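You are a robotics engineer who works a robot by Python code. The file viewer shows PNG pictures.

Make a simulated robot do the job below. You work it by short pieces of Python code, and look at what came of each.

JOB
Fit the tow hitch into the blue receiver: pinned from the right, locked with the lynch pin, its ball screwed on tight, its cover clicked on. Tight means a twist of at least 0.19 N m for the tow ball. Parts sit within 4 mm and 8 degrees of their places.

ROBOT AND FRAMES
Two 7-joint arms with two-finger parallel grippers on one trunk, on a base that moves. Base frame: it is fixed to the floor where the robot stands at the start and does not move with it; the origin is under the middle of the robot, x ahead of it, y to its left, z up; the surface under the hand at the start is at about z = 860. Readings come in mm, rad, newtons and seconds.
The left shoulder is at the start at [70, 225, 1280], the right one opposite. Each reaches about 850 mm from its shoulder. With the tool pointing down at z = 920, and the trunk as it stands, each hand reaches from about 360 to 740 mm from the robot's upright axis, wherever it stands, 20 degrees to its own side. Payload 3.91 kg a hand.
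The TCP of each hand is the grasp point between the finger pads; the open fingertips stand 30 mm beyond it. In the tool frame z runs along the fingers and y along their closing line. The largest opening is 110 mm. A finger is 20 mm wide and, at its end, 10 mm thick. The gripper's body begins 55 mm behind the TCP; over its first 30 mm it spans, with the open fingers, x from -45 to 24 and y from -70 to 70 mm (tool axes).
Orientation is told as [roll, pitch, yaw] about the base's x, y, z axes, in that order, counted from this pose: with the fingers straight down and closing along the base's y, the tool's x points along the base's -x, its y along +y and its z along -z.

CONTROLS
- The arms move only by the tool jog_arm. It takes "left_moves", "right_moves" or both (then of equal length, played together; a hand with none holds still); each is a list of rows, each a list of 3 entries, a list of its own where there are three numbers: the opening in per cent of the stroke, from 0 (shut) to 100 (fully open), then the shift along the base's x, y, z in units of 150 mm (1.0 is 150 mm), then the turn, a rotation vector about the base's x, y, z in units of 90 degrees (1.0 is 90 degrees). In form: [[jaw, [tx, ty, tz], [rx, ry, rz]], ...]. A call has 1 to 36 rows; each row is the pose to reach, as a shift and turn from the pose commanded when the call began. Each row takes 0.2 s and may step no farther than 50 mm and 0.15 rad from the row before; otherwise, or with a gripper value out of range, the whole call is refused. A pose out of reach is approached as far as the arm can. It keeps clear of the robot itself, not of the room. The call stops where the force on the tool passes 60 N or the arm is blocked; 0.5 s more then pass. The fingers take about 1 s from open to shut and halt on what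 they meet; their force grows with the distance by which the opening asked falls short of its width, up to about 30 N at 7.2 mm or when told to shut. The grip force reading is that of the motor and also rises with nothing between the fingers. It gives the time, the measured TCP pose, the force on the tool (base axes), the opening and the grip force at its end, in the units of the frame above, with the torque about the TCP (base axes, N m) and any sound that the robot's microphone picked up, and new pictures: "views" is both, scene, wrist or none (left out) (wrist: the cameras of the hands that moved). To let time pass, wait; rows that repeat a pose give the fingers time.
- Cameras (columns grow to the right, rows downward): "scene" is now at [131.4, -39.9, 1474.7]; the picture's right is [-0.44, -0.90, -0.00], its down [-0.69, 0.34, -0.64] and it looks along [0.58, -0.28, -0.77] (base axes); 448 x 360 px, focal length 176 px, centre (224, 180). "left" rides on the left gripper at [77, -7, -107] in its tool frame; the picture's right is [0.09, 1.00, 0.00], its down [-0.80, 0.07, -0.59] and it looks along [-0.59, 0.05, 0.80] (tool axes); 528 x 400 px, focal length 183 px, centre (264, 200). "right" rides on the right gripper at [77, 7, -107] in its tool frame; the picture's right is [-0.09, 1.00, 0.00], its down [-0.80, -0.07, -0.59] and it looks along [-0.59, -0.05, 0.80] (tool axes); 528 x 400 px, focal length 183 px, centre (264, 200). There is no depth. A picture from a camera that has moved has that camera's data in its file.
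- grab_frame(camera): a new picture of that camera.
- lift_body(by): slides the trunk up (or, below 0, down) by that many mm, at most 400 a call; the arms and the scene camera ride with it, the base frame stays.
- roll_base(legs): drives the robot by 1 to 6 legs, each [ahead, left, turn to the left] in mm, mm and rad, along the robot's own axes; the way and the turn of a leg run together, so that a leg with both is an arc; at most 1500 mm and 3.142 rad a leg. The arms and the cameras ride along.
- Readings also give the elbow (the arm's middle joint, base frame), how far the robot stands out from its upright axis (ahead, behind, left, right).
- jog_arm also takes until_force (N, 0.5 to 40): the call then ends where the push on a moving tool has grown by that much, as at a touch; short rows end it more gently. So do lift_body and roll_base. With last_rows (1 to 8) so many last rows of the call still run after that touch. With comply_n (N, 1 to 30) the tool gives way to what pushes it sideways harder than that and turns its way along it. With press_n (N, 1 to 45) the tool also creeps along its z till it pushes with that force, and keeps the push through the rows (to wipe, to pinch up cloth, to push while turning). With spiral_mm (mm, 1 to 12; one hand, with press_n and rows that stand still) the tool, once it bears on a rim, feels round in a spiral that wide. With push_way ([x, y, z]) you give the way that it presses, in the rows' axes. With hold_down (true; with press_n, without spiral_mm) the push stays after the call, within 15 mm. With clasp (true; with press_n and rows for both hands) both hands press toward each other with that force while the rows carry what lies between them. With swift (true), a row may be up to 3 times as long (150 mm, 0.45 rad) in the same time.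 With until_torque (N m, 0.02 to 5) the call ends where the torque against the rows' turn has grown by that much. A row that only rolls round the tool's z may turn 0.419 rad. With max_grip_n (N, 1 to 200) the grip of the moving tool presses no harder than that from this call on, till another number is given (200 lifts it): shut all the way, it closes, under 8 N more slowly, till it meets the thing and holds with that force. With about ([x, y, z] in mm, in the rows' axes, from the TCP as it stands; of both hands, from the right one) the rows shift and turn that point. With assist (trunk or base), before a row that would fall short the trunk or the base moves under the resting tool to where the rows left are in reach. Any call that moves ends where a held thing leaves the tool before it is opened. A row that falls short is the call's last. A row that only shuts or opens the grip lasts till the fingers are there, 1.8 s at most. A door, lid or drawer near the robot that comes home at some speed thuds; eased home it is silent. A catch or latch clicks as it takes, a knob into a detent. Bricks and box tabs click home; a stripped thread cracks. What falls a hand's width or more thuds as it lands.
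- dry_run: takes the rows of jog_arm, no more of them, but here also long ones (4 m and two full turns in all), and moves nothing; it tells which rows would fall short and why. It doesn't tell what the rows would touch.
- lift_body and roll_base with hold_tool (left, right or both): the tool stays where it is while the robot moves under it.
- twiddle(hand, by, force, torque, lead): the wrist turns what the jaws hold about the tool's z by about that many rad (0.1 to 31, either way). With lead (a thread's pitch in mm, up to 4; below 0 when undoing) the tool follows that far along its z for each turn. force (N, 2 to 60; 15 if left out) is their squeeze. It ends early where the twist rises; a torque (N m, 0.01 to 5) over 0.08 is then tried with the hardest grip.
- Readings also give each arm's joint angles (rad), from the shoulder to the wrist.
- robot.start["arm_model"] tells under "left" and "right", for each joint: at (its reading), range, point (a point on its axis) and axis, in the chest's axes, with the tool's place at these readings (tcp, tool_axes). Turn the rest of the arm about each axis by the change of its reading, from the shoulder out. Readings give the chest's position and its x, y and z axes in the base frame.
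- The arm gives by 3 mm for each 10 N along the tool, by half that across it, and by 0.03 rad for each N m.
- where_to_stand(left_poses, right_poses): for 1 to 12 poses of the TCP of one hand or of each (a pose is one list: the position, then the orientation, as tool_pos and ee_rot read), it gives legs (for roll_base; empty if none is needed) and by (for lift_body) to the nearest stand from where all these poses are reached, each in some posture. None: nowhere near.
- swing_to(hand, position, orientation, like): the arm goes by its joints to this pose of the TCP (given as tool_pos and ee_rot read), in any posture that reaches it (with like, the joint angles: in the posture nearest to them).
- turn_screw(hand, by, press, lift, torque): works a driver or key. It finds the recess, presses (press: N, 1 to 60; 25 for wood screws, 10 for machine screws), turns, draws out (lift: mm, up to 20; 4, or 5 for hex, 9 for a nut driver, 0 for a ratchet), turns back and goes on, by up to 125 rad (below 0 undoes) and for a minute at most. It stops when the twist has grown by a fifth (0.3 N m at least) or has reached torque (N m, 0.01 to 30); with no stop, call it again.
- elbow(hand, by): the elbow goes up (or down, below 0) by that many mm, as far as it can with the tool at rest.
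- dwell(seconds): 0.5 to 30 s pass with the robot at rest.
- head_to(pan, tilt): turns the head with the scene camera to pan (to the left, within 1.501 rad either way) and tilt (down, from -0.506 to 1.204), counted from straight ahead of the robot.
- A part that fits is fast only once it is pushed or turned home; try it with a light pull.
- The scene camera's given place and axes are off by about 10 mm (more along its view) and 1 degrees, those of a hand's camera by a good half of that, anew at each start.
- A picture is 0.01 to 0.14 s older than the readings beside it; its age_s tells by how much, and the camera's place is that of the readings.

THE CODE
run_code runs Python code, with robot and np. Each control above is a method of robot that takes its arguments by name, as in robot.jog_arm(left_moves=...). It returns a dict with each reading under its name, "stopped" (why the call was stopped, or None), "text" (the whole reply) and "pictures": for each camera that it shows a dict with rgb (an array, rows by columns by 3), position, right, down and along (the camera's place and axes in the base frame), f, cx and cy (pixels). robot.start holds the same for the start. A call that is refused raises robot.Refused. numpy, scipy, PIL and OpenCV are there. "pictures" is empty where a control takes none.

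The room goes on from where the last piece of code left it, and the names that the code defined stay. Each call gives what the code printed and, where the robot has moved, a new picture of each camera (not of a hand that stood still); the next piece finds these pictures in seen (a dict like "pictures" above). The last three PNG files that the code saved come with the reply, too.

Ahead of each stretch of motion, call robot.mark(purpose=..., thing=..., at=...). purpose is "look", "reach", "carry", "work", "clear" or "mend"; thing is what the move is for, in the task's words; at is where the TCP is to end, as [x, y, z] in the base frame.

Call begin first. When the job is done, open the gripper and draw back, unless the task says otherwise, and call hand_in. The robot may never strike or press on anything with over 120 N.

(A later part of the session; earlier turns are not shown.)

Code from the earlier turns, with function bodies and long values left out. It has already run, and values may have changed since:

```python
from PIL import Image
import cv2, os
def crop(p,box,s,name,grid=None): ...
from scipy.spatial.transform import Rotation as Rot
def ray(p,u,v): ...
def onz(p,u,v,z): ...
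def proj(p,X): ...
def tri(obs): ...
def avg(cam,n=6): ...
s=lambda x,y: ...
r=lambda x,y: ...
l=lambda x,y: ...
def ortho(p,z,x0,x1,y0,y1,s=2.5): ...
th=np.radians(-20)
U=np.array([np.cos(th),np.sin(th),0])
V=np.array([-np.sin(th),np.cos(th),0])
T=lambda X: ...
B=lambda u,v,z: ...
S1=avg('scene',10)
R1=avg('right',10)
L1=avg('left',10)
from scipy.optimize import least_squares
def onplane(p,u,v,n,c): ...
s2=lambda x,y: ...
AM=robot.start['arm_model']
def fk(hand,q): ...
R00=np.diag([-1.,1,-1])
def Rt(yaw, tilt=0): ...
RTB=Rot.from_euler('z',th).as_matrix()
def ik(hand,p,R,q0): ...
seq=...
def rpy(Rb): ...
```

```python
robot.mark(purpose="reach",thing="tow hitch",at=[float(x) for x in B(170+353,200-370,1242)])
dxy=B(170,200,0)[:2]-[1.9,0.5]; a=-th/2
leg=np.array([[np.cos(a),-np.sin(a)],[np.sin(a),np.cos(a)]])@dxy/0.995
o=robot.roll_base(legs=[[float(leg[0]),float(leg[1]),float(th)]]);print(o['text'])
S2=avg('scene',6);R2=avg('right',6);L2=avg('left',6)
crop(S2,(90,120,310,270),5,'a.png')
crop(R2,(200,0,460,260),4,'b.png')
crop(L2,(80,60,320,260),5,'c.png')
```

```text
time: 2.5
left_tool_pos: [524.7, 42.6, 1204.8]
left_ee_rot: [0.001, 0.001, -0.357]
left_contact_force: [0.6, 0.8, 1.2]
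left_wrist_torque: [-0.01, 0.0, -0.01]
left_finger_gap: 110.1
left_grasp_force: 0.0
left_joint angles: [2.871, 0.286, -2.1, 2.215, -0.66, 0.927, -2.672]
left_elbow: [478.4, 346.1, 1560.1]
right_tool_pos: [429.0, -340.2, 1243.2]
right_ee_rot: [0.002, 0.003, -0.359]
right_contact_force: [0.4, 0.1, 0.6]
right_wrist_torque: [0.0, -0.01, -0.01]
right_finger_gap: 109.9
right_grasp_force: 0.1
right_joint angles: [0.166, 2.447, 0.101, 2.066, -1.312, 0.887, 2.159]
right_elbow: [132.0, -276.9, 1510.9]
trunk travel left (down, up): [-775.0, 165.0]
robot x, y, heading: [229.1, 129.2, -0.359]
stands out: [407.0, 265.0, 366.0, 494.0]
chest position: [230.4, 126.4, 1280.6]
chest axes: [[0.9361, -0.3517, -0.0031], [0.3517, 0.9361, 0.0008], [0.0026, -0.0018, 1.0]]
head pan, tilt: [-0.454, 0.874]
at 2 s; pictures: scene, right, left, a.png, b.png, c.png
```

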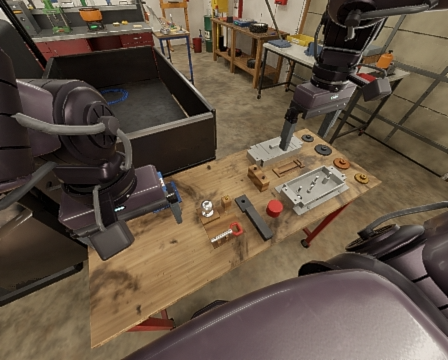

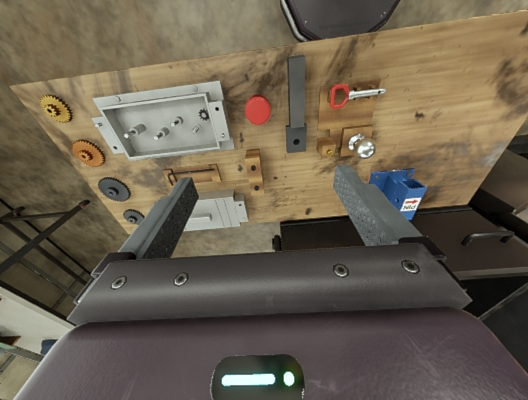

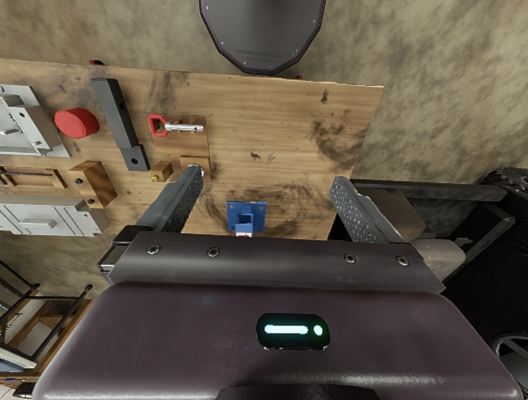

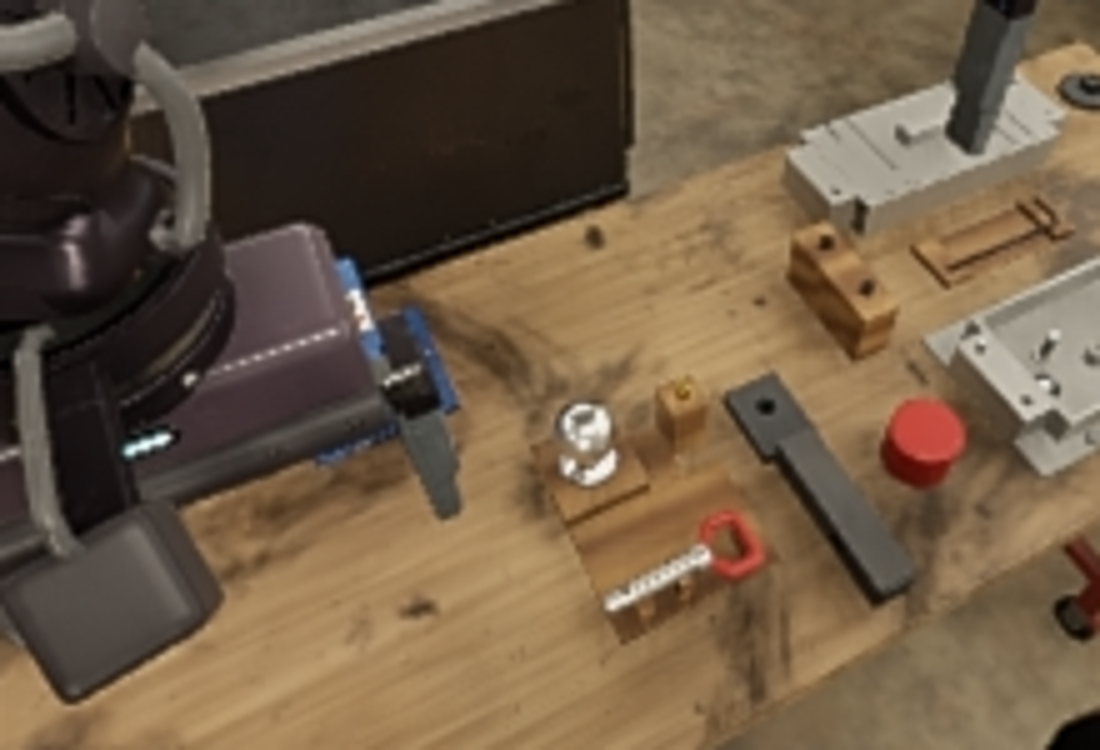

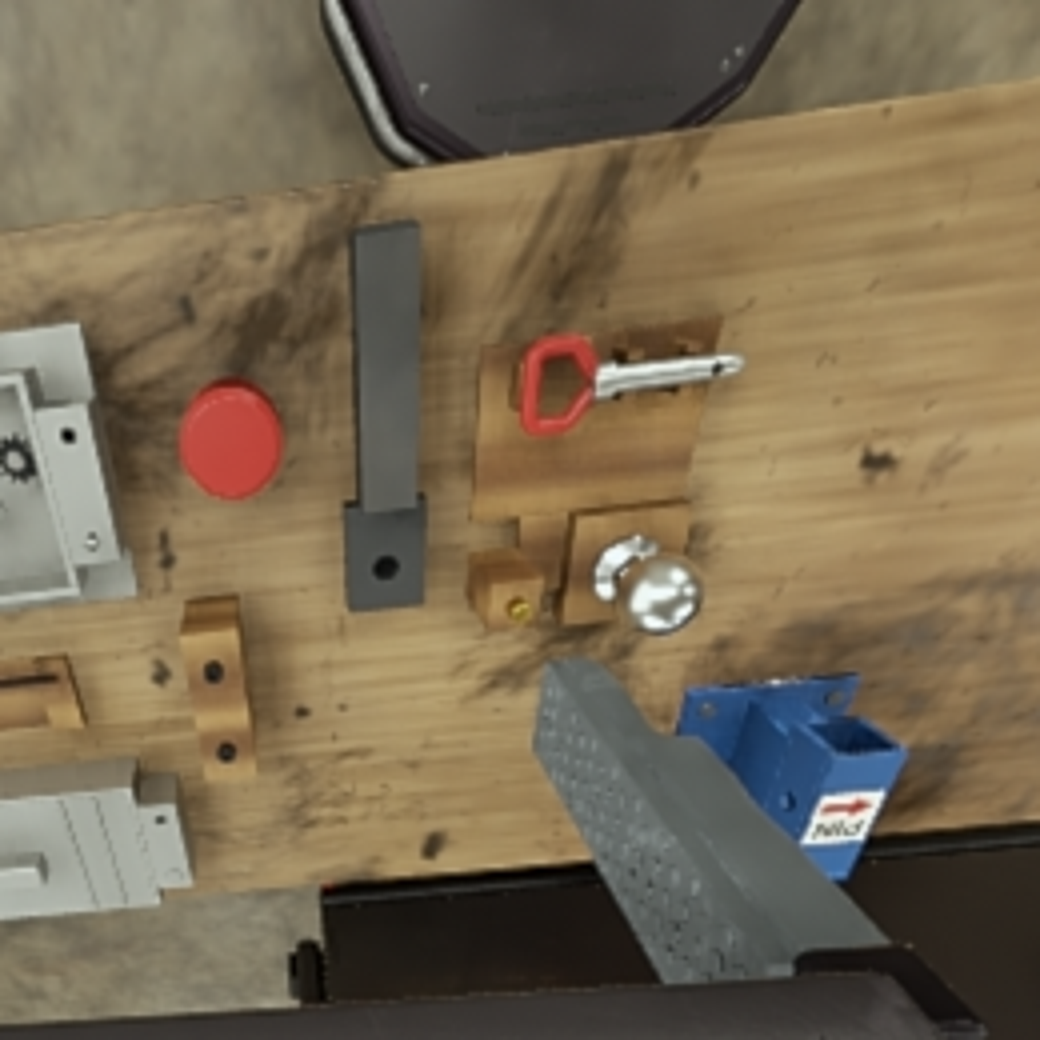

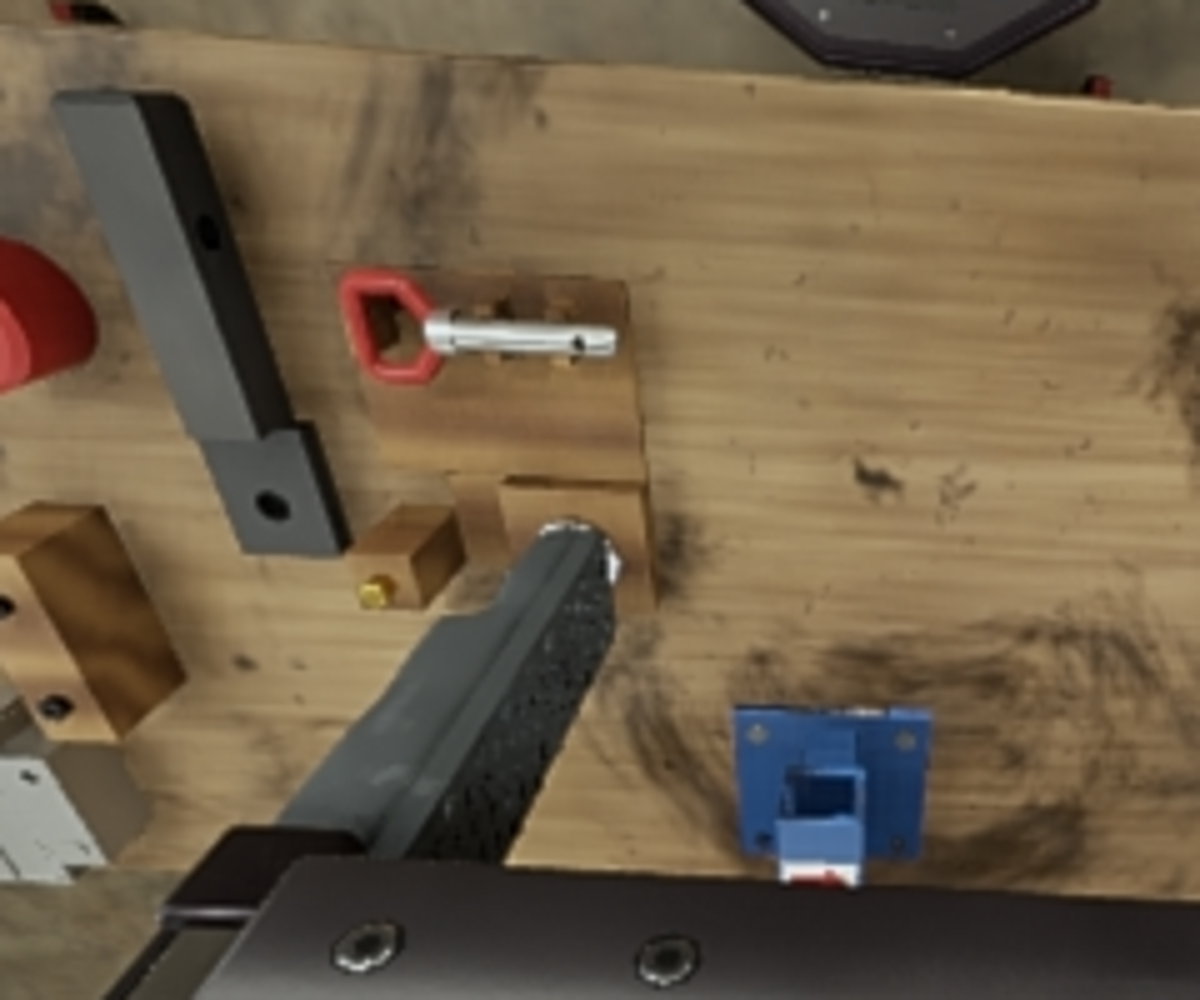

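```python
VIEWS={}
def addview(n,p,cam,stand=1):
    p['cam']=cam;p['stand']=stand;p['name']=n;VIEWS[n]=p
for n,p,c,st in [('S1',S1,'scene',0),('R1',R1,'right',0),('L1',L1,'left',0),('S2',S2,'scene',1),('R2',R2,'right',1),('L2',L2,'left',1)]: addview(n,p,c,st)
OBS={}
def ob(view,x0,y0,s,**kw):
    for k,(x,y) in kw.items(): OBS.setdefault(k,{})[view]=(x0+x/s,y0+y/s)
ob('S1',140,120,7,hole=(657,446),cover=(832,523),pinhole=(380,582),lynch=(543,380),bolt1=(833,336),bolt2=(810,270),knot1=(553,209),knot2=(718,332),rc2=(308,357),gh1=(988,531),gh2=(866,219))
ob('R1',220,90,6,hole=(436,513),cover=(312,313),pinhole=(891,437),lynch=(586,626),bolt1=(182,580),bolt2=(156,682),knot1=(362,855),knot2=(260,646),rc2=(727,763),gh1=(102,219),gh2=(21,737))
ob('L1',60,110,6,hole=(495,498),cover=(232,286),pinhole=(896,491),bolt1=(142,536),bolt2=(156,633),knot2=(373,600),gh2=(61,666))
ob('S2',90,120,5,hole=(766,406),cover=(926,430),lynch=(683,390),bolt1=(867,288),bolt2=(826,241),knot1=(594,237),knot2=(760,301),ball=(585,428),gh1=(1028,401),gh2=(836,191))
ob('R2',200,0,4,hole=(386,567),cover=(231,443),pinhole=(718,369),lynch=(518,608),bolt1=(213,671),bolt2=(227,751),knot1=(433,845),knot2=(302,711),ball=(663,596),gh1=(68,435),gh2=(160,820),rc2=(687,689),rb1=(708,710),rb2=(835,697),mtr=(838,757),mtl=(906,747),mbr=(793,724),rhole=(787,801))
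ob('L2',80,60,5,hole=(272,506),pinhole=(579,344),lynch=(375,592),bolt2=(56,707),knot2=(244,662),gh2=(29,776),rc2=(734,709),rb1=(758,734),rb2=(905,740),mtr=(778,820),mtl=(863,821),mbr=(786,767))
OBS['rhole']['R1']=(295+520/9,135+990/9)
CAL={c:np.zeros(8) for c in ['scene','right','left']};CAL['base']=np.zeros(6)
def cor(p,cal=None):
    cal=cal or CAL;c=cal[p['cam']]
    M=np.array([p['right'],p['down'],p['along']]).T
    pos=np.array(p['position'])+M@c[:3];M=M@Rot.from_rotvec(c[3:6]/1000).as_matrix()
    if p['stand']==0:
        b=cal['base'];Rb=Rot.from_rotvec(b[3:]/1000).as_matrix();pos=Rb@pos+b[:3];M=Rb@M
    e=cal.get(p['name'])
    if e is not None:
        pos=pos+e[:3];M=Rot.from_rotvec(e[3:]/1000).as_matrix()@M
    q=dict(p);q.update(position=pos,right=M[:,0],down=M[:,1],along=M[:,2],f=p['f']*(1+c[6]/1000));return q
from scipy.sparse import lil_matrix
PT={}
def bundle(verbose=True,vs=(0.3,1.0)):
    global CAL,ZT
    names=[k for k in OBS if len(OBS[k])>=2];vn=sorted({v for k in names for v in OBS[k]})
    X0=np.array([tri([(cor(VIEWS[v]),*uv) for v,uv in OBS[k].items()])[0] for k in names])
    keys=['scene','right','left','base']+vn
    sig={'scene':[8,8,15,15,15,15,3,1],'right':[4,4,7,10,10,10,3,1],'left':[4,4,7,10,10,10,3,1],'base':[3,3,.3,.5,.5,5]}
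    for v in vn: sig[v]=[vs[0]]*3+[vs[1]]*3
    sg=np.concatenate([sig[k] for k in keys]);off=np.cumsum([0]+[len(sig[k]) for k in keys]);nc=off[-1]
    c0=np.concatenate([CAL.get(k,np.zeros(6)) for k in keys])
    idx={v:[i for i,k in enumerate(names) if v in OBS[k]] for v in vn};uv={v:np.array([OBS[names[i]][v] for i in idx[v]]) for v in vn}
    tab=np.array([k.startswith('t_') for k in names])
    def unpack(x): return {k:x[off[i]:off[i+1]] for i,k in enumerate(keys)},x[nc],x[nc+1:].reshape(-1,3)
    def f(x):
        cal,zt,X=unpack(x)
        return np.concatenate([((proj(cor(VIEWS[v],cal),X[idx[v]])-uv[v])/0.25).ravel() for v in vn]+[(X[tab,2]-zt)/0.1,x[:nc]/sg,[(zt-860)/20]])
    x=np.r_[c0,860,X0.ravel()]
    rowpt=np.concatenate([np.repeat(idx[v],2) for v in vn]+[np.where(tab)[0]]).astype(int);nobs=sum(2*len(idx[v]) for v in vn)
    for it in range(12):
        r0=f(x);J=np.zeros((len(r0),len(x)))
        for j in range(nc+1):
            d=x.copy();d[j]+=1e-3;J[:,j]=(f(d)-r0)/1e-3
        for a in range(3):
            d=x.copy();d[nc+1+a::3]+=1e-3;g=(f(d)-r0)/1e-3;J[np.arange(len(rowpt)),nc+1+3*rowpt+a]=g[:len(rowpt)]
        w=np.ones(len(r0))
        if it>1: w[:nobs]=1/(1+(r0[:nobs]/2)**2)
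        H=J.T@(J*w[:,None]);x=x-np.linalg.solve(H,J.T@(w*r0))
    cal,ZT,X=unpack(x);CAL.update(cal);r0=f(x);sd=np.sqrt(np.diag(np.linalg.inv(H)))
    for i,k in enumerate(keys[:4]): print(k,CAL[k],'+-',sd[off[i]:off[i+1]])
    print('table z',ZT,sd[nc],'median px',np.median(abs(r0[:nobs]))*.25,len(names))
    for i,k in enumerate(names):
        PT[k]=X[i]
        if verbose and not k.startswith('t_'): print(k,T(X[i]),'maxres',max(np.abs(proj(cor(VIEWS[v]),X[i])-q).max() for v,q in OBS[k].items()).round(2),len(OBS[k]))
bundle()
```

```text
scene [  3.28  -4.42 -10.9    2.84   7.72  -5.07  -0.38   0.  ] +- [4.23 3.93 5.9  5.94 6.51 6.09 2.95 1.  ]
right [ 1.86  0.07  3.92 -3.29 -0.99 -0.25  1.16  0.  ] +- [3.3  2.99 4.73 4.89 5.89 5.66 2.89 1.  ]
left [-0.14 -0.93 -1.02 12.42  1.51  2.98  0.13  0.  ] +- [3.66 3.08 4.73 6.01 6.36 5.66 2.95 1.  ]
base [-1.06  0.21  0.   -0.09 -0.03 -1.92] +- [2.08 1.76 0.29 0.48 0.48 1.7 ]
table z 860.0 20.000000000472937 median px 0.0698819484024682 18
hole [614.68 -97.2  874.75] maxres 0.2 6
cover [ 527.35 -186.76  900.17] maxres 0.31 5
pinhole [516.95  75.65 895.54] maxres 0.57 5
lynch [628.6  -25.8  926.83] maxres 0.59 5
bolt1 [ 653.2  -212.57  923.6 ] maxres 0.15 5
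bolt2 [ 714.07 -211.86  923.46] maxres 0.22 6
knot1 [869.04 -52.37 857.78] maxres 0.23 4
knot2 [ 724.56 -157.35  859.27] maxres 0.06 6
rc2 [734.24 128.82 861.28] maxres 1.1 4
gh1 [ 514.04 -276.33  898.81] maxres 0.17 4
gh2 [ 783.18 -272.02  903.72] maxres 0.24 6
ball [626.74  55.71 932.32] maxres 0.02 2
rb1 [748.86 143.81 867.63] maxres 0.13 2
rb2 [746.72 233.87 867.74] maxres 0.15 2
mtr [727.01 168.29 966.75] maxres 0.22 2
mtl [727.46 211.56 962.51] maxres 0.08 2
mbr [729.33 167.34 922.4 ] maxres 0.34 2
rhole [785.78 174.25 935.42] maxres 0.04 2
at 2 s; pictures: none, as the robot has not moved
```

```python
from scipy.spatial.transform import Slerp
LAST=o
def pose(hand,o=None):
    o=o or LAST
    return T(np.array(o[hand+'_tool_pos'])),RTB.T@Rot.from_euler('xyz',o[hand+'_ee_rot']).as_matrix()@R00
def row(p0,R0_,p,R,jaw):
    return [float(jaw),[float(x) for x in RTB@(np.array(p,float)-p0)/150],[float(x) for x in RTB@Rot.from_matrix(R@R0_.T).as_rotvec()/(np.pi/2)]]
p0,Rr=pose('right');print(p0,pose('left')[0])
way=[((540,-130,1130),90,10),((570,-97,1010),178,20),((560,-97,890),179,20),((570,-97,1010),179,20),((600,50,1050),90,20),((620,190,1000),0,20),((700,190,950),0,20)]
print(robot.dry_run(right_moves=[row(p0,Rr,p,Rt(y,t),60) for p,y,t in way])['text'])
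```

```text
[ 519.48 -172.96 1243.2 ] [ 478.49  219.49 1204.8 ]
right hand would fall short: row 6, 7 (row 6: joint 1, 2 at its end (1 is at the shoulder); short by 63.0 mm and 0.646 rad; another posture of the arm reaches the last pose; with assist the robot looks for a place from which the rows are in reach)
at 2 s; pictures: scene
```

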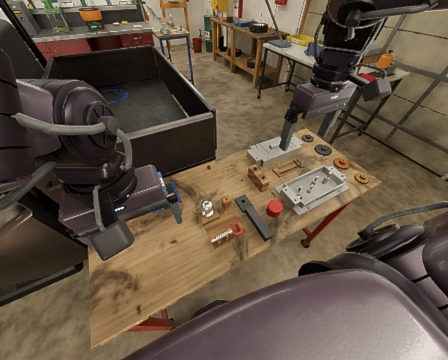

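```python
qa=np.array(LAST['right_joint angles']);st=T(np.array(LAST['chest position']));print(st)
qb=np.array([2.17,0.81,-2.43,1.85,-1.33,0.55,-0.75])
for i in range(10): qb,e=ik('right',np.array([590,-97,1000])-st,Rt(180,20),qb)
print(qb,e)
for a in np.linspace(0,1,11):
    p,R,ps=fk('right',qa+(qb-qa)*a);print(round(a,1),p+st,R[:,2],ps[3]+st)
pl,Rl=pose('left')
print(robot.dry_run(left_moves=[row(pl,Rl,(640,470,1130),Rt(-30,0),100)])['text'])
```

```text
[ 173.27  197.58 1280.6 ]
[ 2.07  0.75 -2.41  1.71 -1.31  0.55 -0.8 ] 0.005309191669022429
0.0 [ 521.85 -168.7  1246.69] [ 0.  0. -1.] [ 220.93 -215.97 1513.3 ]
0.1 [ 512.46 -206.62 1224.22] [ 0.07  0.18 -0.98] [ 191.06 -255.6  1468.78]
0.2 [ 509.49 -220.31 1185.2 ] [ 0.11  0.35 -0.93] [ 179.16 -287.29 1416.51]
0.3 [ 515.72 -208.82 1139.74] [ 0.11  0.5  -0.86] [ 186.69 -309.93 1363.76]
0.4 [ 528.35 -176.24 1096.95] [ 0.07  0.61 -0.79] [ 212.28 -322.93 1317.81]
0.5 [ 541.64 -131.16 1061.78] [-0.03  0.68 -0.74] [ 251.99 -326.22 1284.8 ]
0.6 [ 550.92  -85.14 1034.54] [-0.14  0.68 -0.72] [ 300.07 -320.19 1268.96]
0.7 [ 555.6   -50.45 1013.08] [-0.26  0.6  -0.75] [ 349.8  -305.62 1272.05]
0.8 [559.81 -37.6  996.62] [-0.34  0.46 -0.82] [ 394.51 -283.54 1293.4 ]
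0.9 [569.94 -52.93 989.07] [-0.37  0.25 -0.89] [ 428.4  -255.09 1330.09]
1.0 [ 590.  -97. 1000.] [-0.34  0.   -0.94] [ 447.14 -221.44 1377.57]
left hand would fall short: row 1 (row 1: joint 1, 7 at its end (1 is at the shoulder); short by 227.0 mm and 0.384 rad; another posture of the arm reaches the last pose; with assist the robot looks for a place from which the rows are in reach)
at 2 s; pictures: scene
```

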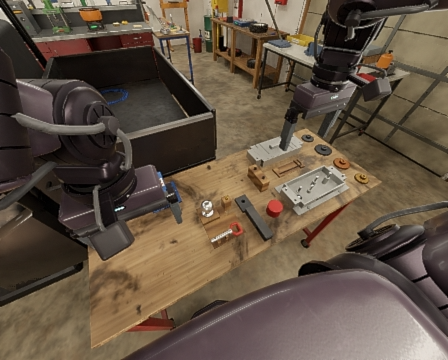

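```python
from scipy.interpolate import CubicSpline, PchipInterpolator
for g,y in [((480,470,1200),20),((480,470,1180),30),((450,460,1180),30)]:
    print(robot.dry_run(left_moves=[row(pl,Rl,g,Rt(y,0),100)])['text'])
CMD={h:pose(h) for h in ['left','right']};JAW={'left':100,'right':100}
def mkrows(hand,way,step=38,rstep=0.13,nmin=1,ease=True):
    """way: list of (p,R,jaw%) in the table frame; smooth path through them"""
    p0,R0_=CMD[hand];ps=np.array([p0]+[np.array(w[0],float) for w in way]);Rs=Rot.from_matrix([R0_]+[w[1] for w in way]);js=[JAW[hand]]+[w[2] for w in way]
    d=np.maximum(np.maximum(np.linalg.norm(np.diff(ps,axis=0),axis=1)/step,(Rs[1:]*Rs[:-1].inv()).magnitude()/rstep),1e-3)
    t=np.r_[0,np.cumsum(d)];sp=PchipInterpolator(t,ps);sl=Slerp(t,Rs)
    n=max(nmin,int(np.ceil(t[-1])))
    while True:
        a=np.linspace(0,1,n+1)
        if ease and n>=4:
            w=np.ones(n);w[0]=w[-1]=0.5;a=np.r_[0,np.cumsum(w)]/w.sum()
        tt=np.clip(a*t[-1],0,t[-1]);P_=sp(tt);R_=sl(tt)
        if np.linalg.norm(np.diff(P_,axis=0),axis=1).max()<=min(49,step*1.3) and (R_[1:]*R_[:-1].inv()).magnitude().max()<=0.148: break
        n+=1
    return [row(p0,R0_,P_[i],R_[i].as_matrix(),np.interp(tt[i],t,js)) for i in range(1,n+1)]
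def yt(R):
    return np.round(Rot.from_matrix(R@R00.T).as_euler('ZYX',degrees=True)*[1,-1,1],2)
def rep(o,hand='right'):
    p,R=pose(hand,o)
    print('t',o['time'],'stop',o['stopped'],'| p',p,'yaw,tilt,roll',yt(R),'F',T(o[hand+'_contact_force']),'M',T(o[hand+'_wrist_torque']),'gap',o[hand+'_finger_gap'],'grip',o[hand+'_grasp_force'],'q',o[hand+'_joint angles'])
    for k in o:
        if k not in robot.start: print('   ',k,':',o[k])
def go(way,hand='right',step=38,nmin=1,hold=0,ease=True,**kw):
    global LAST
    rows=mkrows(hand,way,step=step,nmin=nmin,ease=ease);rows+=[rows[-1]]*hold
    o=robot.jog_arm(**{hand+'_moves':rows},**kw);LAST=o;JAW[hand]=way[-1][2]
    CMD[hand]=(np.array(way[-1][0],float),way[-1][1])
    if o['stopped'] or any(k in kw for k in ['press_n','comply_n']) or np.linalg.norm(pose(hand)[0]-CMD[hand][0])>6: CMD[hand]=pose(hand)
    rep(o,hand);return o
def mark(pu,th_,p): robot.mark(purpose=pu,thing=th_,at=[float(x) for x in B(*p)])
```

```text
left hand would fall short: row 1 (row 1: joint 1, 7 at its end (1 is at the shoulder); short by 92.0 mm and 0.14 rad; another posture of the arm reaches the last pose; with assist the robot looks for a place from which the rows are in reach)
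left hand would fall short: row 1 (row 1: joint 5, 7 at its end (1 is at the shoulder); short by 41.0 mm and 0.087 rad; the last pose is in reach with the trunk moved by 50.0 mm; with assist the robot looks for a place from which the rows are in reach)
left hand would fall short: row 1 (row 1: joint 4, 5 at its end (1 is at the shoulder); short by 59.0 mm and 0.122 rad; no clear posture reaches the last pose from here; it does with the base -71.0 mm ahead and 71.0 to the left; it does with the tool turned by [0.262, 0.052, 0.0] rad about the base axes; with assist the robot looks for a place from which the rows are in reach)
at 2 s; pictures: scene
```

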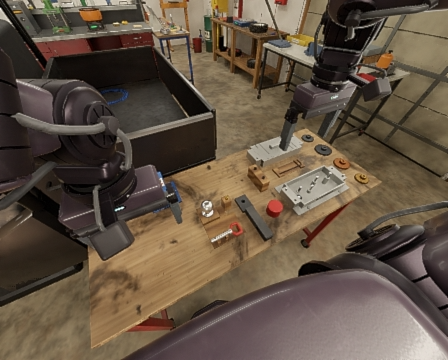

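```python
for g,y in [((560,470,1150),45),((560,480,1150),60),((540,450,1150),45),((580,500,1120),60)]:
    print(g,y,robot.dry_run(left_moves=[row(pl,Rl,g,Rt(y,0),100)])['text'])
```

```text
(560, 470, 1150) 45 every row is in reach
(560, 480, 1150) 60 every row is in reach
(540, 450, 1150) 45 every row is in reach
(580, 500, 1120) 60 every row is in reach
at 2 s; pictures: scene
```

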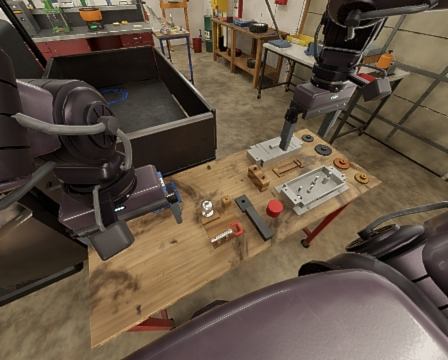

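```python
mark('clear','blue receiver',(550,460,1150))
go([((550,460,1150),Rt(45),100)],hand='left')
S3=avg('scene',6);L3=avg('left',6);addview('S3',S3,'scene');addview('L3',L3,'left')
g=np.array([605,-97,1015.])
for i in range(5): qb,e=ik('right',g-st,Rt(180,20),qb)
mark('reach','tow hitch',g)
o=robot.swing_to(hand='right',position=[float(x) for x in B(*g)],orientation=[float(x) for x in rpy(RTB@Rt(180,20))],like=[float(x) for x in qb]);LAST=o;rep(o);CMD['right']=(g,Rt(180,20))
R3=avg('right',6);addview('R3',R3,'right')
crop(R3,(0,0,528,300),2.5,'a.png');crop(S3,(130,150,230,240),10,'b.png')
```

```text
t 4.8 stop None | p [ 550.55  461.53 1149.5 ] yaw,tilt,roll [45.15 -0.11  0.23] F [ 0.3  -0.53  0.  ] M [-0.    0.03  0.  ] gap 110.1 grip 0.0 q [2.693, 0.972, -2.384, 2.208, -1.403, 0.555, -2.882]
    left joints allow a turn about the tool's z of : [0.0, -5.76]
t 10.0 stop None | p [ 604.77  -96.48 1014.4 ] yaw,tilt,roll [179.86  20.     0.06] F [-0.76  0.04  0.5 ] M [-0.02 -0.02 -0.01] gap 109.9 grip 0.0 q [2.105, 0.696, -2.424, 1.658, -1.321, 0.613, -0.824]
at 10 s; pictures: scene, right, left, a.png, b.png
```

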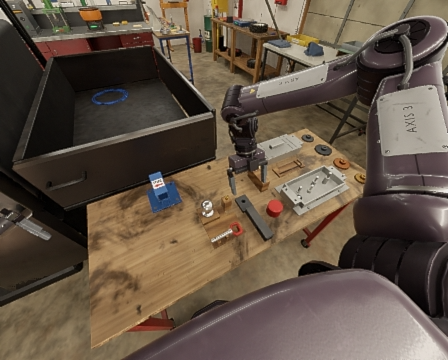

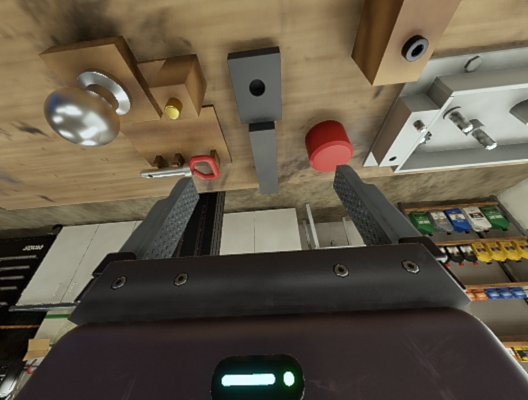

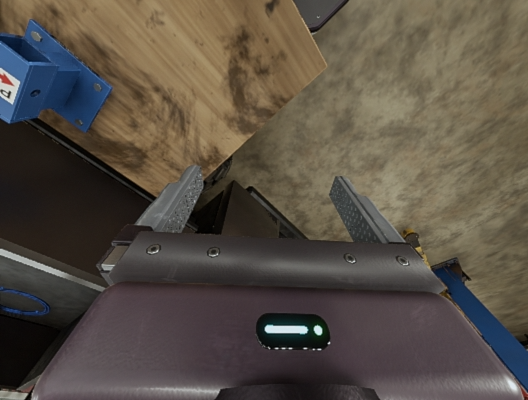

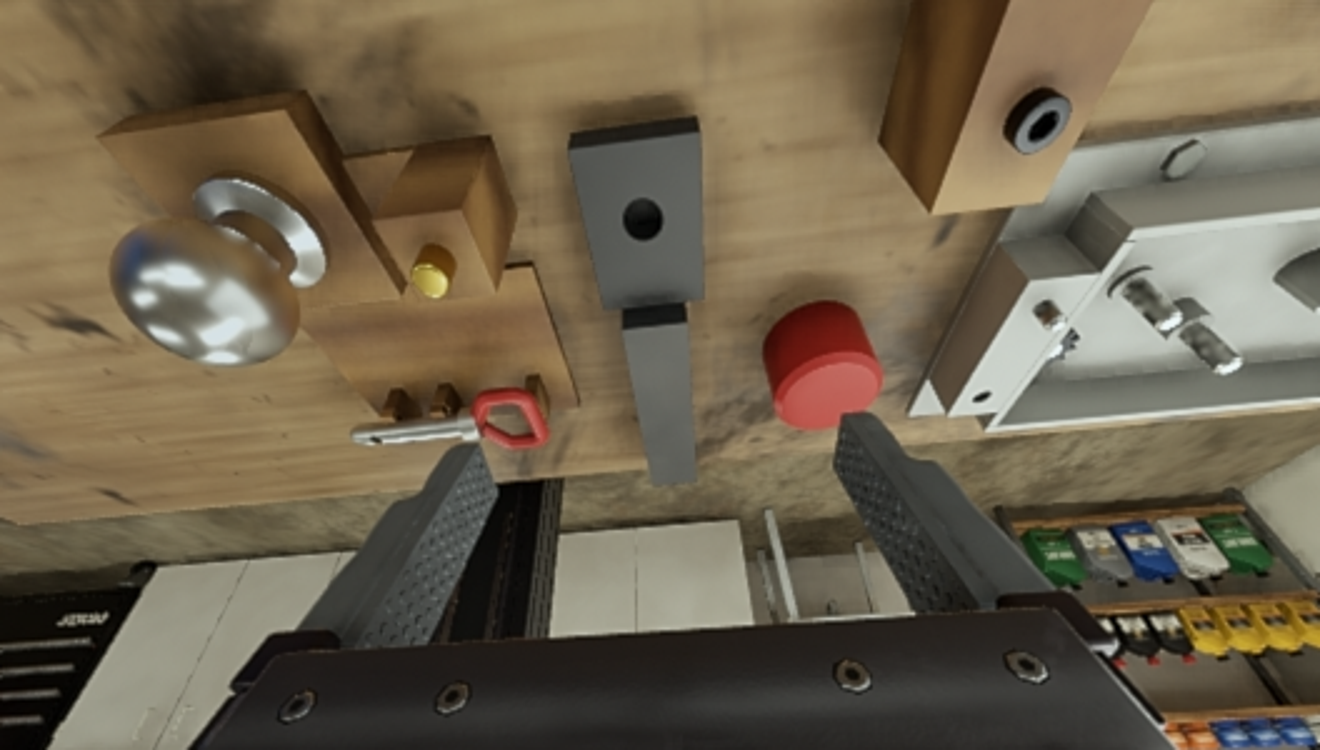

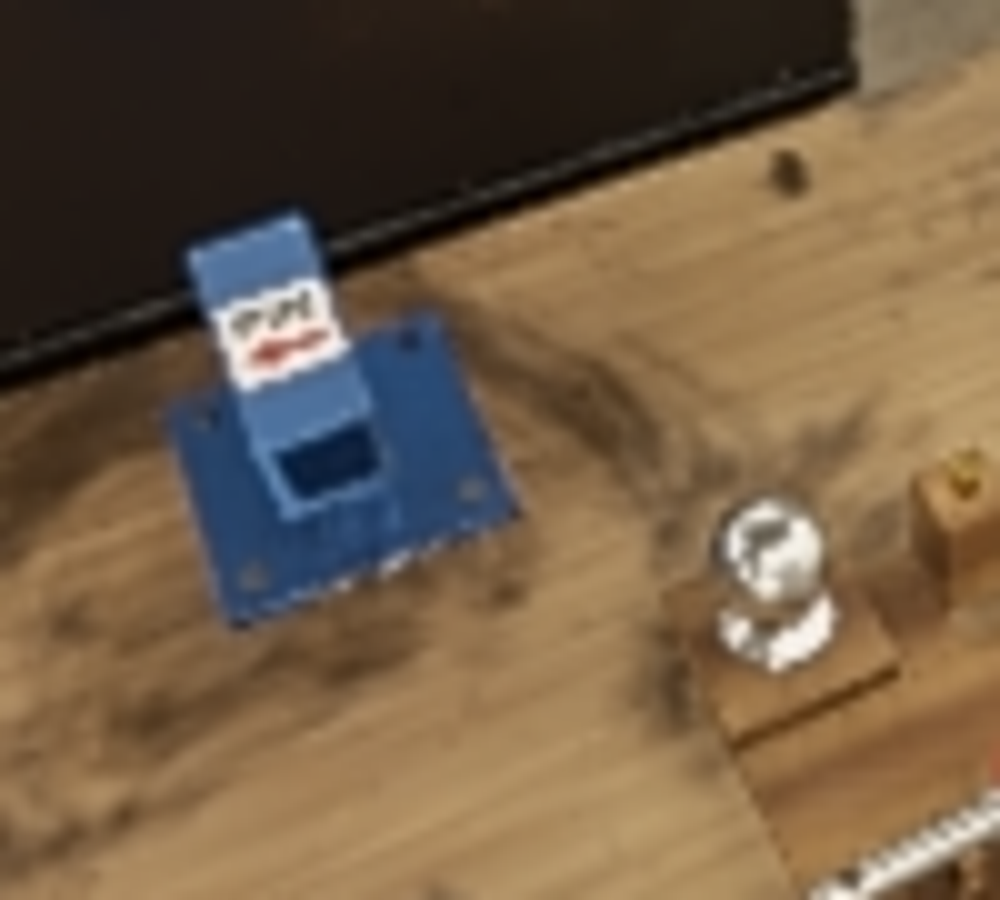

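```python
crop(R3,(200,35,320,205),7,'a.png');crop(L3,(0,15,120,140),9,'b.png');crop(R2,(270,45,390,165),9,'c.png')
```

```text
at 10 s; pictures: a.png, b.png, c.png
```

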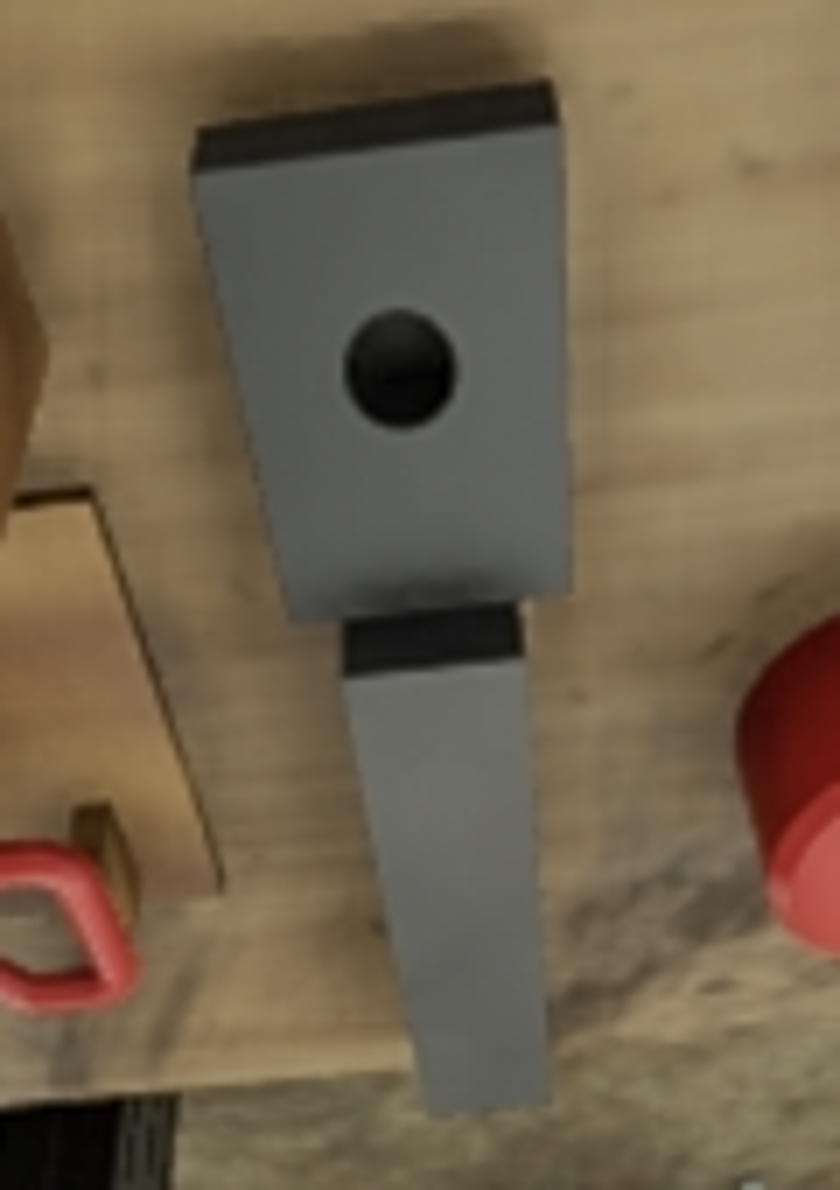

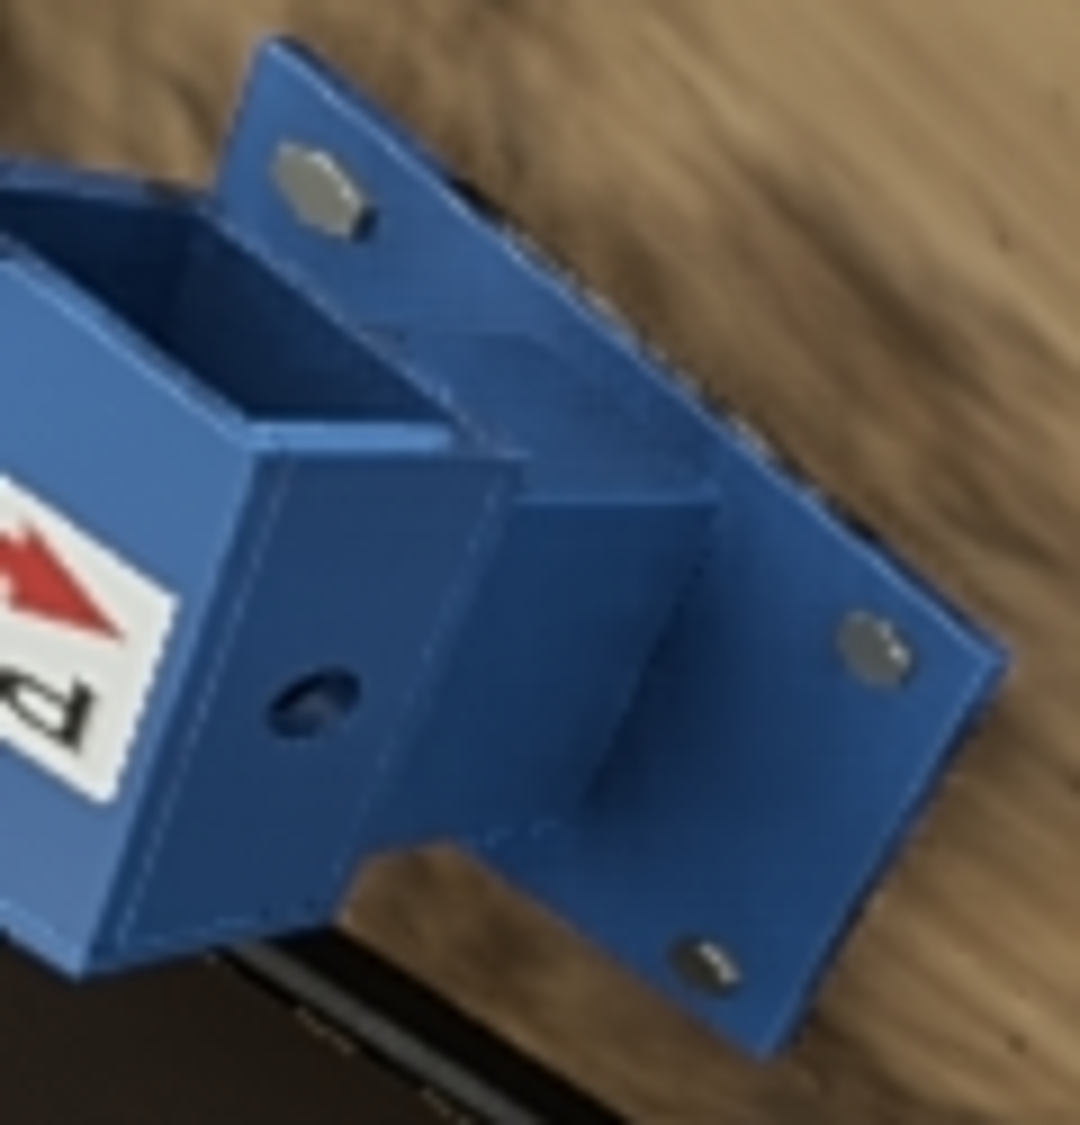

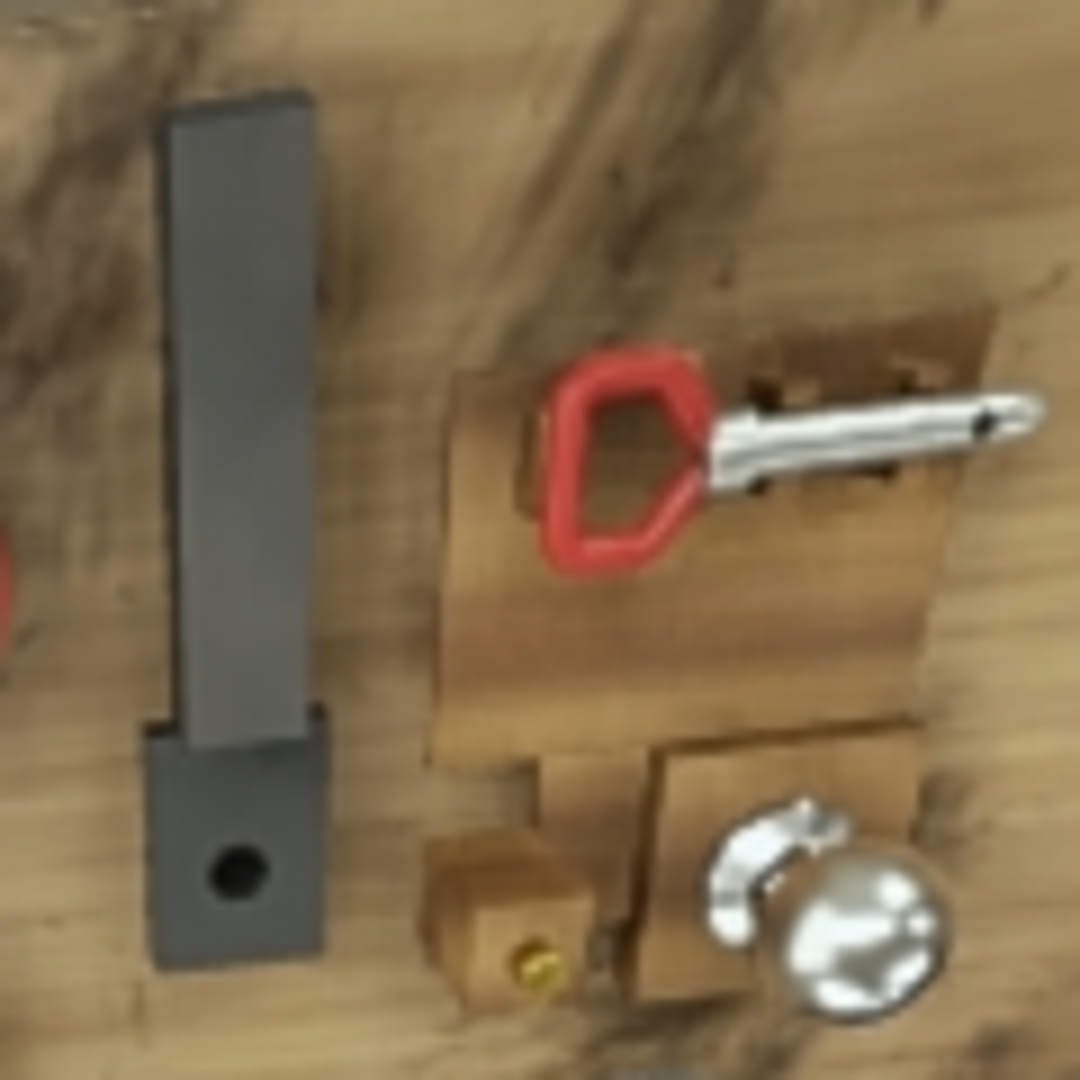

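```python
ob('R3',200,35,7,hole=(401,369),p1=(193,176),p2=(561,123),p3=(573,595),p4=(288,622),s1=(343,679),s2=(527,657),s3=(552,1104),s4=(424,1115))
ob('R3',0,0,2.5,lynch=(429,281),bolt1=(1042,126),cover=(828,395),pinhole=(375,440),gh1=(982,397))
ob('R2',270,45,9,hole=(239,872),p1=(322,955),p2=(155,971),p3=(144,738),p4=(330,718),s1=(308,737),s2=(187,750),s3=(170,124),s4=(315,104),lynch=(541,970),pinhole=(985,424))
ob('L2',80,60,5,p1=(337,558),p2=(244,553),p4=(301,427),s1=(259,440),s2=(188,435))
ob('L3',0,15,9,rb1=(315,188),rb2=(868,648),rb3=(700,963),mtl=(252,452),mbl=(528,457),btl=(78,980),rc2=(268,37),rc3=(1003,660),rc4=(760,1060),lab1=(180,602),lab2=(108,808))
ob('S3',130,150,10,rb1=(472,488),rb2=(254,574),rb3=(207,417),rb4=(408,337),mtr=(372,408),mtl=(255,456),mbl=(285,523),btl=(187,251),btr=(300,208),rc2=(524,513),rc3=(227,628),rc4=(166,411),knot1=(790,174),lab1=(242,396),lab2=(208,311))
ob('R2',200,0,4,lab1=(883,790),lab2=(864,838))
ob('L2',80,60,5,rb3=(897,845),rb4=(764,838),rc3=(934,712))
ob('R1',295,135,9,rb1=(432,780),rb4=(325,936))
del OBS['ball']
bundle(False)
def patch(p,c,h,s=1.0,z=None):
    a=np.arange(-h,h+1)*s;uu,vv=np.meshgrid(a,a,indexing='ij')
    X=c+uu[...,None]*U+vv[...,None]*V
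    if ((X-p['position'])@p['along']).min()<10: return None
    uv=proj(p,X).astype(np.float32)-0.5;H_,W_=p['rgb'].shape[:2]
    if uv.min()<1 or uv[...,0].max()>W_-2 or uv[...,1].max()>H_-2: return None
    return cv2.remap(p['rgb'].astype(np.float32),uv[...,0],uv[...,1],cv2.INTER_CUBIC)
def wood(im):
    r_,g_,b_=[cv2.blur(im[...,i],(3,3))+1 for i in range(3)]
    return np.mean((r_/g_>1.05)&(r_/g_<1.42)&(g_/b_>1.12)&(g_/b_<1.75))
BOX=[(470,675,-45,100,935),(590,665,20,90,965),(630,740,-235,-190,930),(500,555,-215,-160,905),(430,650,-122,-72,895),(720,865,125,255,870),(720,865,165,215,970),(630,700,-440,-260,890)]
def occl(p,c,h):
    o_=T(p['position'])
    for du in(-h,0,h):
        for dv in(-h,0,h):
            q=T(c)+[du,dv,0];zs=np.linspace(q[2],970,12);L_=q+(o_-q)*((zs-q[2])/(o_[2]-q[2]))[:,None]
            for b in BOX:
                if np.any((L_[:,0]>b[0])&(L_[:,0]<b[1])&(L_[:,1]>b[2])&(L_[:,1]<b[3])&(L_[:,2]<b[4])): return True
    return False
def bp(im):
    g_=np.log(im.mean(2).clip(1)+5);return cv2.GaussianBlur(g_,(0,0),1.3)
def automatch(h=16,m=5,maxn=110):
    for k in [k for k in OBS if k.startswith('t_')]: del OBS[k]
    C={n:cor(p) for n,p in VIEWS.items()};cand=[]
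    for u_ in range(440,890,16):
        for v_ in range(-260,470,16):
            c=B(u_,v_,ZT);ps={}
            for n,p in C.items():
                im=patch(p,c,h+m)
                if im is not None and wood(im)>0.985 and not occl(p,c,h+2): ps[n]=bp(im)
            if len(ps)<2: continue
            ref=max(ps,key=lambda n:abs(np.linalg.det(proj(C[n],np.array([c+U,c+V]))-proj(C[n],c))))
            t_=ps[ref][m:-m,m:-m];gy,gx=np.gradient(t_[3:-3,3:-3]);ev=np.linalg.eigvalsh([[np.mean(gx*gx),np.mean(gx*gy)],[np.mean(gx*gy),np.mean(gy*gy)]])
            if ev[0]<2e-5 or ev[0]/ev[1]<0.2: continue
            o_={ref:tuple(proj(C[ref],c))}
            for n in ps:
                if n==ref: continue
                r_=cv2.matchTemplate(ps[n],t_,cv2.TM_CCOEFF_NORMED);i,j=np.unravel_index(r_.argmax(),r_.shape)
                if r_.max()<0.93 or min(i,j)==0 or max(i,j)==2*m: continue
                w=r_[i-1:i+2,j-1:j+2];g_=np.array([w[2,1]-w[0,1],w[1,2]-w[1,0]])/2;x_=(w[2,2]+w[0,0]-w[0,2]-w[2,0])/4
                d=-np.linalg.solve([[w[2,1]+w[0,1]-2*w[1,1],x_],[x_,w[1,2]+w[1,0]-2*w[1,1]]],g_)
                if abs(d).max()<1.2: o_[n]=tuple(proj(C[n],c+(i-m+d[0])*U+(j-m+d[1])*V))
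            if len(o_)>=2: cand.append((ev[0]**0.3*len(o_)*(3 if ref[0]=='R' and ref not in('R1','R2') else 1),u_,v_,o_))
    cand.sort(key=lambda c:-c[0]);took=[]
    for _,u_,v_,o_ in cand:
        if len(took)<maxn and all(max(abs(u_-a),abs(v_-b))>20 for a,b in took): took.append((u_,v_));OBS[f't_{u_}_{v_}']=o_
    print(len(took),{n:sum(n in OBS[k] for k in OBS if k.startswith('t_')) for n in VIEWS})
ZT=PT['knot2'][2];print(ZT)
automatch();bundle()
```

```text
scene [ 4.54 -4.73 -8.9   7.45  7.17  0.03 -0.74  0.  ] +- [2.9  3.28 3.5  3.72 4.05 2.64 2.91 1.  ]
right [  0.79  -2.83   5.38 -12.79   1.49   4.38  -2.55   0.  ] +- [0.93 2.48 2.54 2.53 3.06 2.48 2.47 1.  ]
left [-2.76  1.58 -2.11  8.93  0.48  6.37 -0.06  0.  ] +- [1.47 2.56 2.95 2.95 3.12 2.47 2.76 1.  ]
base [-0.77 -0.29 -0.03 -0.14  0.04 -0.49] +- [0.84 1.09 0.29 0.48 0.47 1.48]
table z 860.0 20.000000000472937 median px 0.07594715125476625 33
866.2925196424973
103 {'S1': 26, 'R1': 42, 'L1': 37, 'S2': 59, 'R2': 43, 'L2': 81, 'S3': 93, 'L3': 52, 'R3': 5}
scene [ 4.96 -4.34 -7.31  5.4   6.27 -2.55 -2.91  0.  ] +- [0.98 2.48 2.64 1.41 1.57 1.42 1.83 1.  ]
right [ 0.18 -1.91  7.37 -6.47  3.37  3.99 -3.98  0.  ] +- [0.34 2.33 2.31 1.43 1.26 1.29 1.73 1.  ]
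left [-5.55  0.42 -3.29 11.3   7.59  7.24  0.6   0.  ] +- [0.62 2.2  2.58 1.41 1.29 1.35 1.81 1.  ]
base [-0.83 -0.84  0.08 -0.21 -0.07  0.49] +- [0.67 0.78 0.26 0.45 0.43 0.85]
table z 862.61710306744 3.082437383578119 median px 0.05407396022201283 136
hole [614.06 -96.71 878.41] maxres 0.18 7
cover [ 527.46 -186.06  903.45] maxres 0.51 6
pinhole [517.29  74.3  898.6 ] maxres 1.0 6
lynch [627.71 -25.1  933.33] maxres 1.02 6
bolt1 [ 650.89 -211.72  928.73] maxres 0.92 6
bolt2 [ 712.17 -210.58  926.42] maxres 0.45 6
knot1 [865.41 -52.18 863.65] maxres 0.3 5
knot2 [ 722.76 -156.2   863.01] maxres 0.27 6
rc2 [733.08 127.13 867.97] maxres 1.34 6
gh1 [ 513.91 -274.05  901.73] maxres 0.19 5
gh2 [ 781.02 -270.19  906.37] maxres 0.32 6
rb1 [746.74 141.72 873.81] maxres 0.28 5
rb2 [745.41 231.58 873.94] maxres 0.39 4
mtr [725.4  165.89 971.19] maxres 0.1 3
mtl [726.09 207.86 969.16] maxres 0.76 4
mbr [727.66 165.23 927.22] maxres 0.22 2
rhole [778.55 167.43 945.75] maxres 0.03 2
p1 [641.07 -71.98 878.96] maxres 0.26 3
p2 [ 641.73 -120.85  877.42] maxres 0.2 3
p3 [ 574.14 -122.27  878.36] maxres 0.02 2
p4 [572.88 -71.62 876.14] maxres 0.74 3
s1 [573.21 -81.5  894.18] maxres 0.25 3
s2 [ 573.6 -113.1  893.7] maxres 0.27 3
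s3 [ 442.37 -115.03  893.69] maxres 0.17 2
s4 [442.1  -82.97 893.7 ] maxres 0.29 2
rb3 [835.93 232.59 872.28] maxres 0.15 3
mbl [724.79 209.5  928.87] maxres 0.36 2
btl [832.01 210.43 970.01] maxres 0.23 2
rc3 [729.84 247.7  869.21] maxres 0.84 3
rc4 [851.02 247.96 868.81] maxres 0.3 2
lab1 [756.08 206.06 969.01] maxres 0.54 3
lab2 [795.32 207.93 971.38] maxres 0.52 3
rb4 [839.56 143.71 872.12] maxres 0.75 3
at 10 s; pictures: none, as the robot has not moved
```

```python
print('shank hole',T(onplane(cor(L2),80+208/5,60+231/5,V,-82)),'left hole',T(onplane(cor(L3),316/9,15+704/9,V,210)),'right hole',T(onplane(cor(R2),200+787/4,801/4,V,166)))
def overlay(p,box,s,name,lines=(),pts=()):
    im=Image.fromarray(p['rgb']).crop(box);im=np.array(im.resize((int(im.width*s),int(im.height*s)),Image.BICUBIC));c=cor(p)
    f=lambda X:((proj(c,np.asarray(X,float)@RTB.T)-box[:2])*s).round().astype(np.int32)
    for L_ in lines: cv2.polylines(im,[f(L_)],False,(0,255,0),1,cv2.LINE_AA)
    for q in pts: cv2.drawMarker(im,tuple(map(int,f(q))),(255,0,255),0,12,1)
    Image.fromarray(im).save(name)
def fingers(o=None):
    o=o or LAST;p,R=pose('right',o);g=o['right_finger_gap']/2
    return [p+np.array([[10,s*g,-20],[10,s*g,30],[-10,s*g,30],[-10,s*g,-20]])@R.T for s in(1,-1)]
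overlay(R3,(130,150,400,260),5,'a.png',fingers(),[pose('right')[0]])
```

```text
shank hole [487.37 -82.   879.1 ] left hole [774.65 210.   948.14] right hole [777.18 166.   947.36]
at 10 s; pictures: a.png
```

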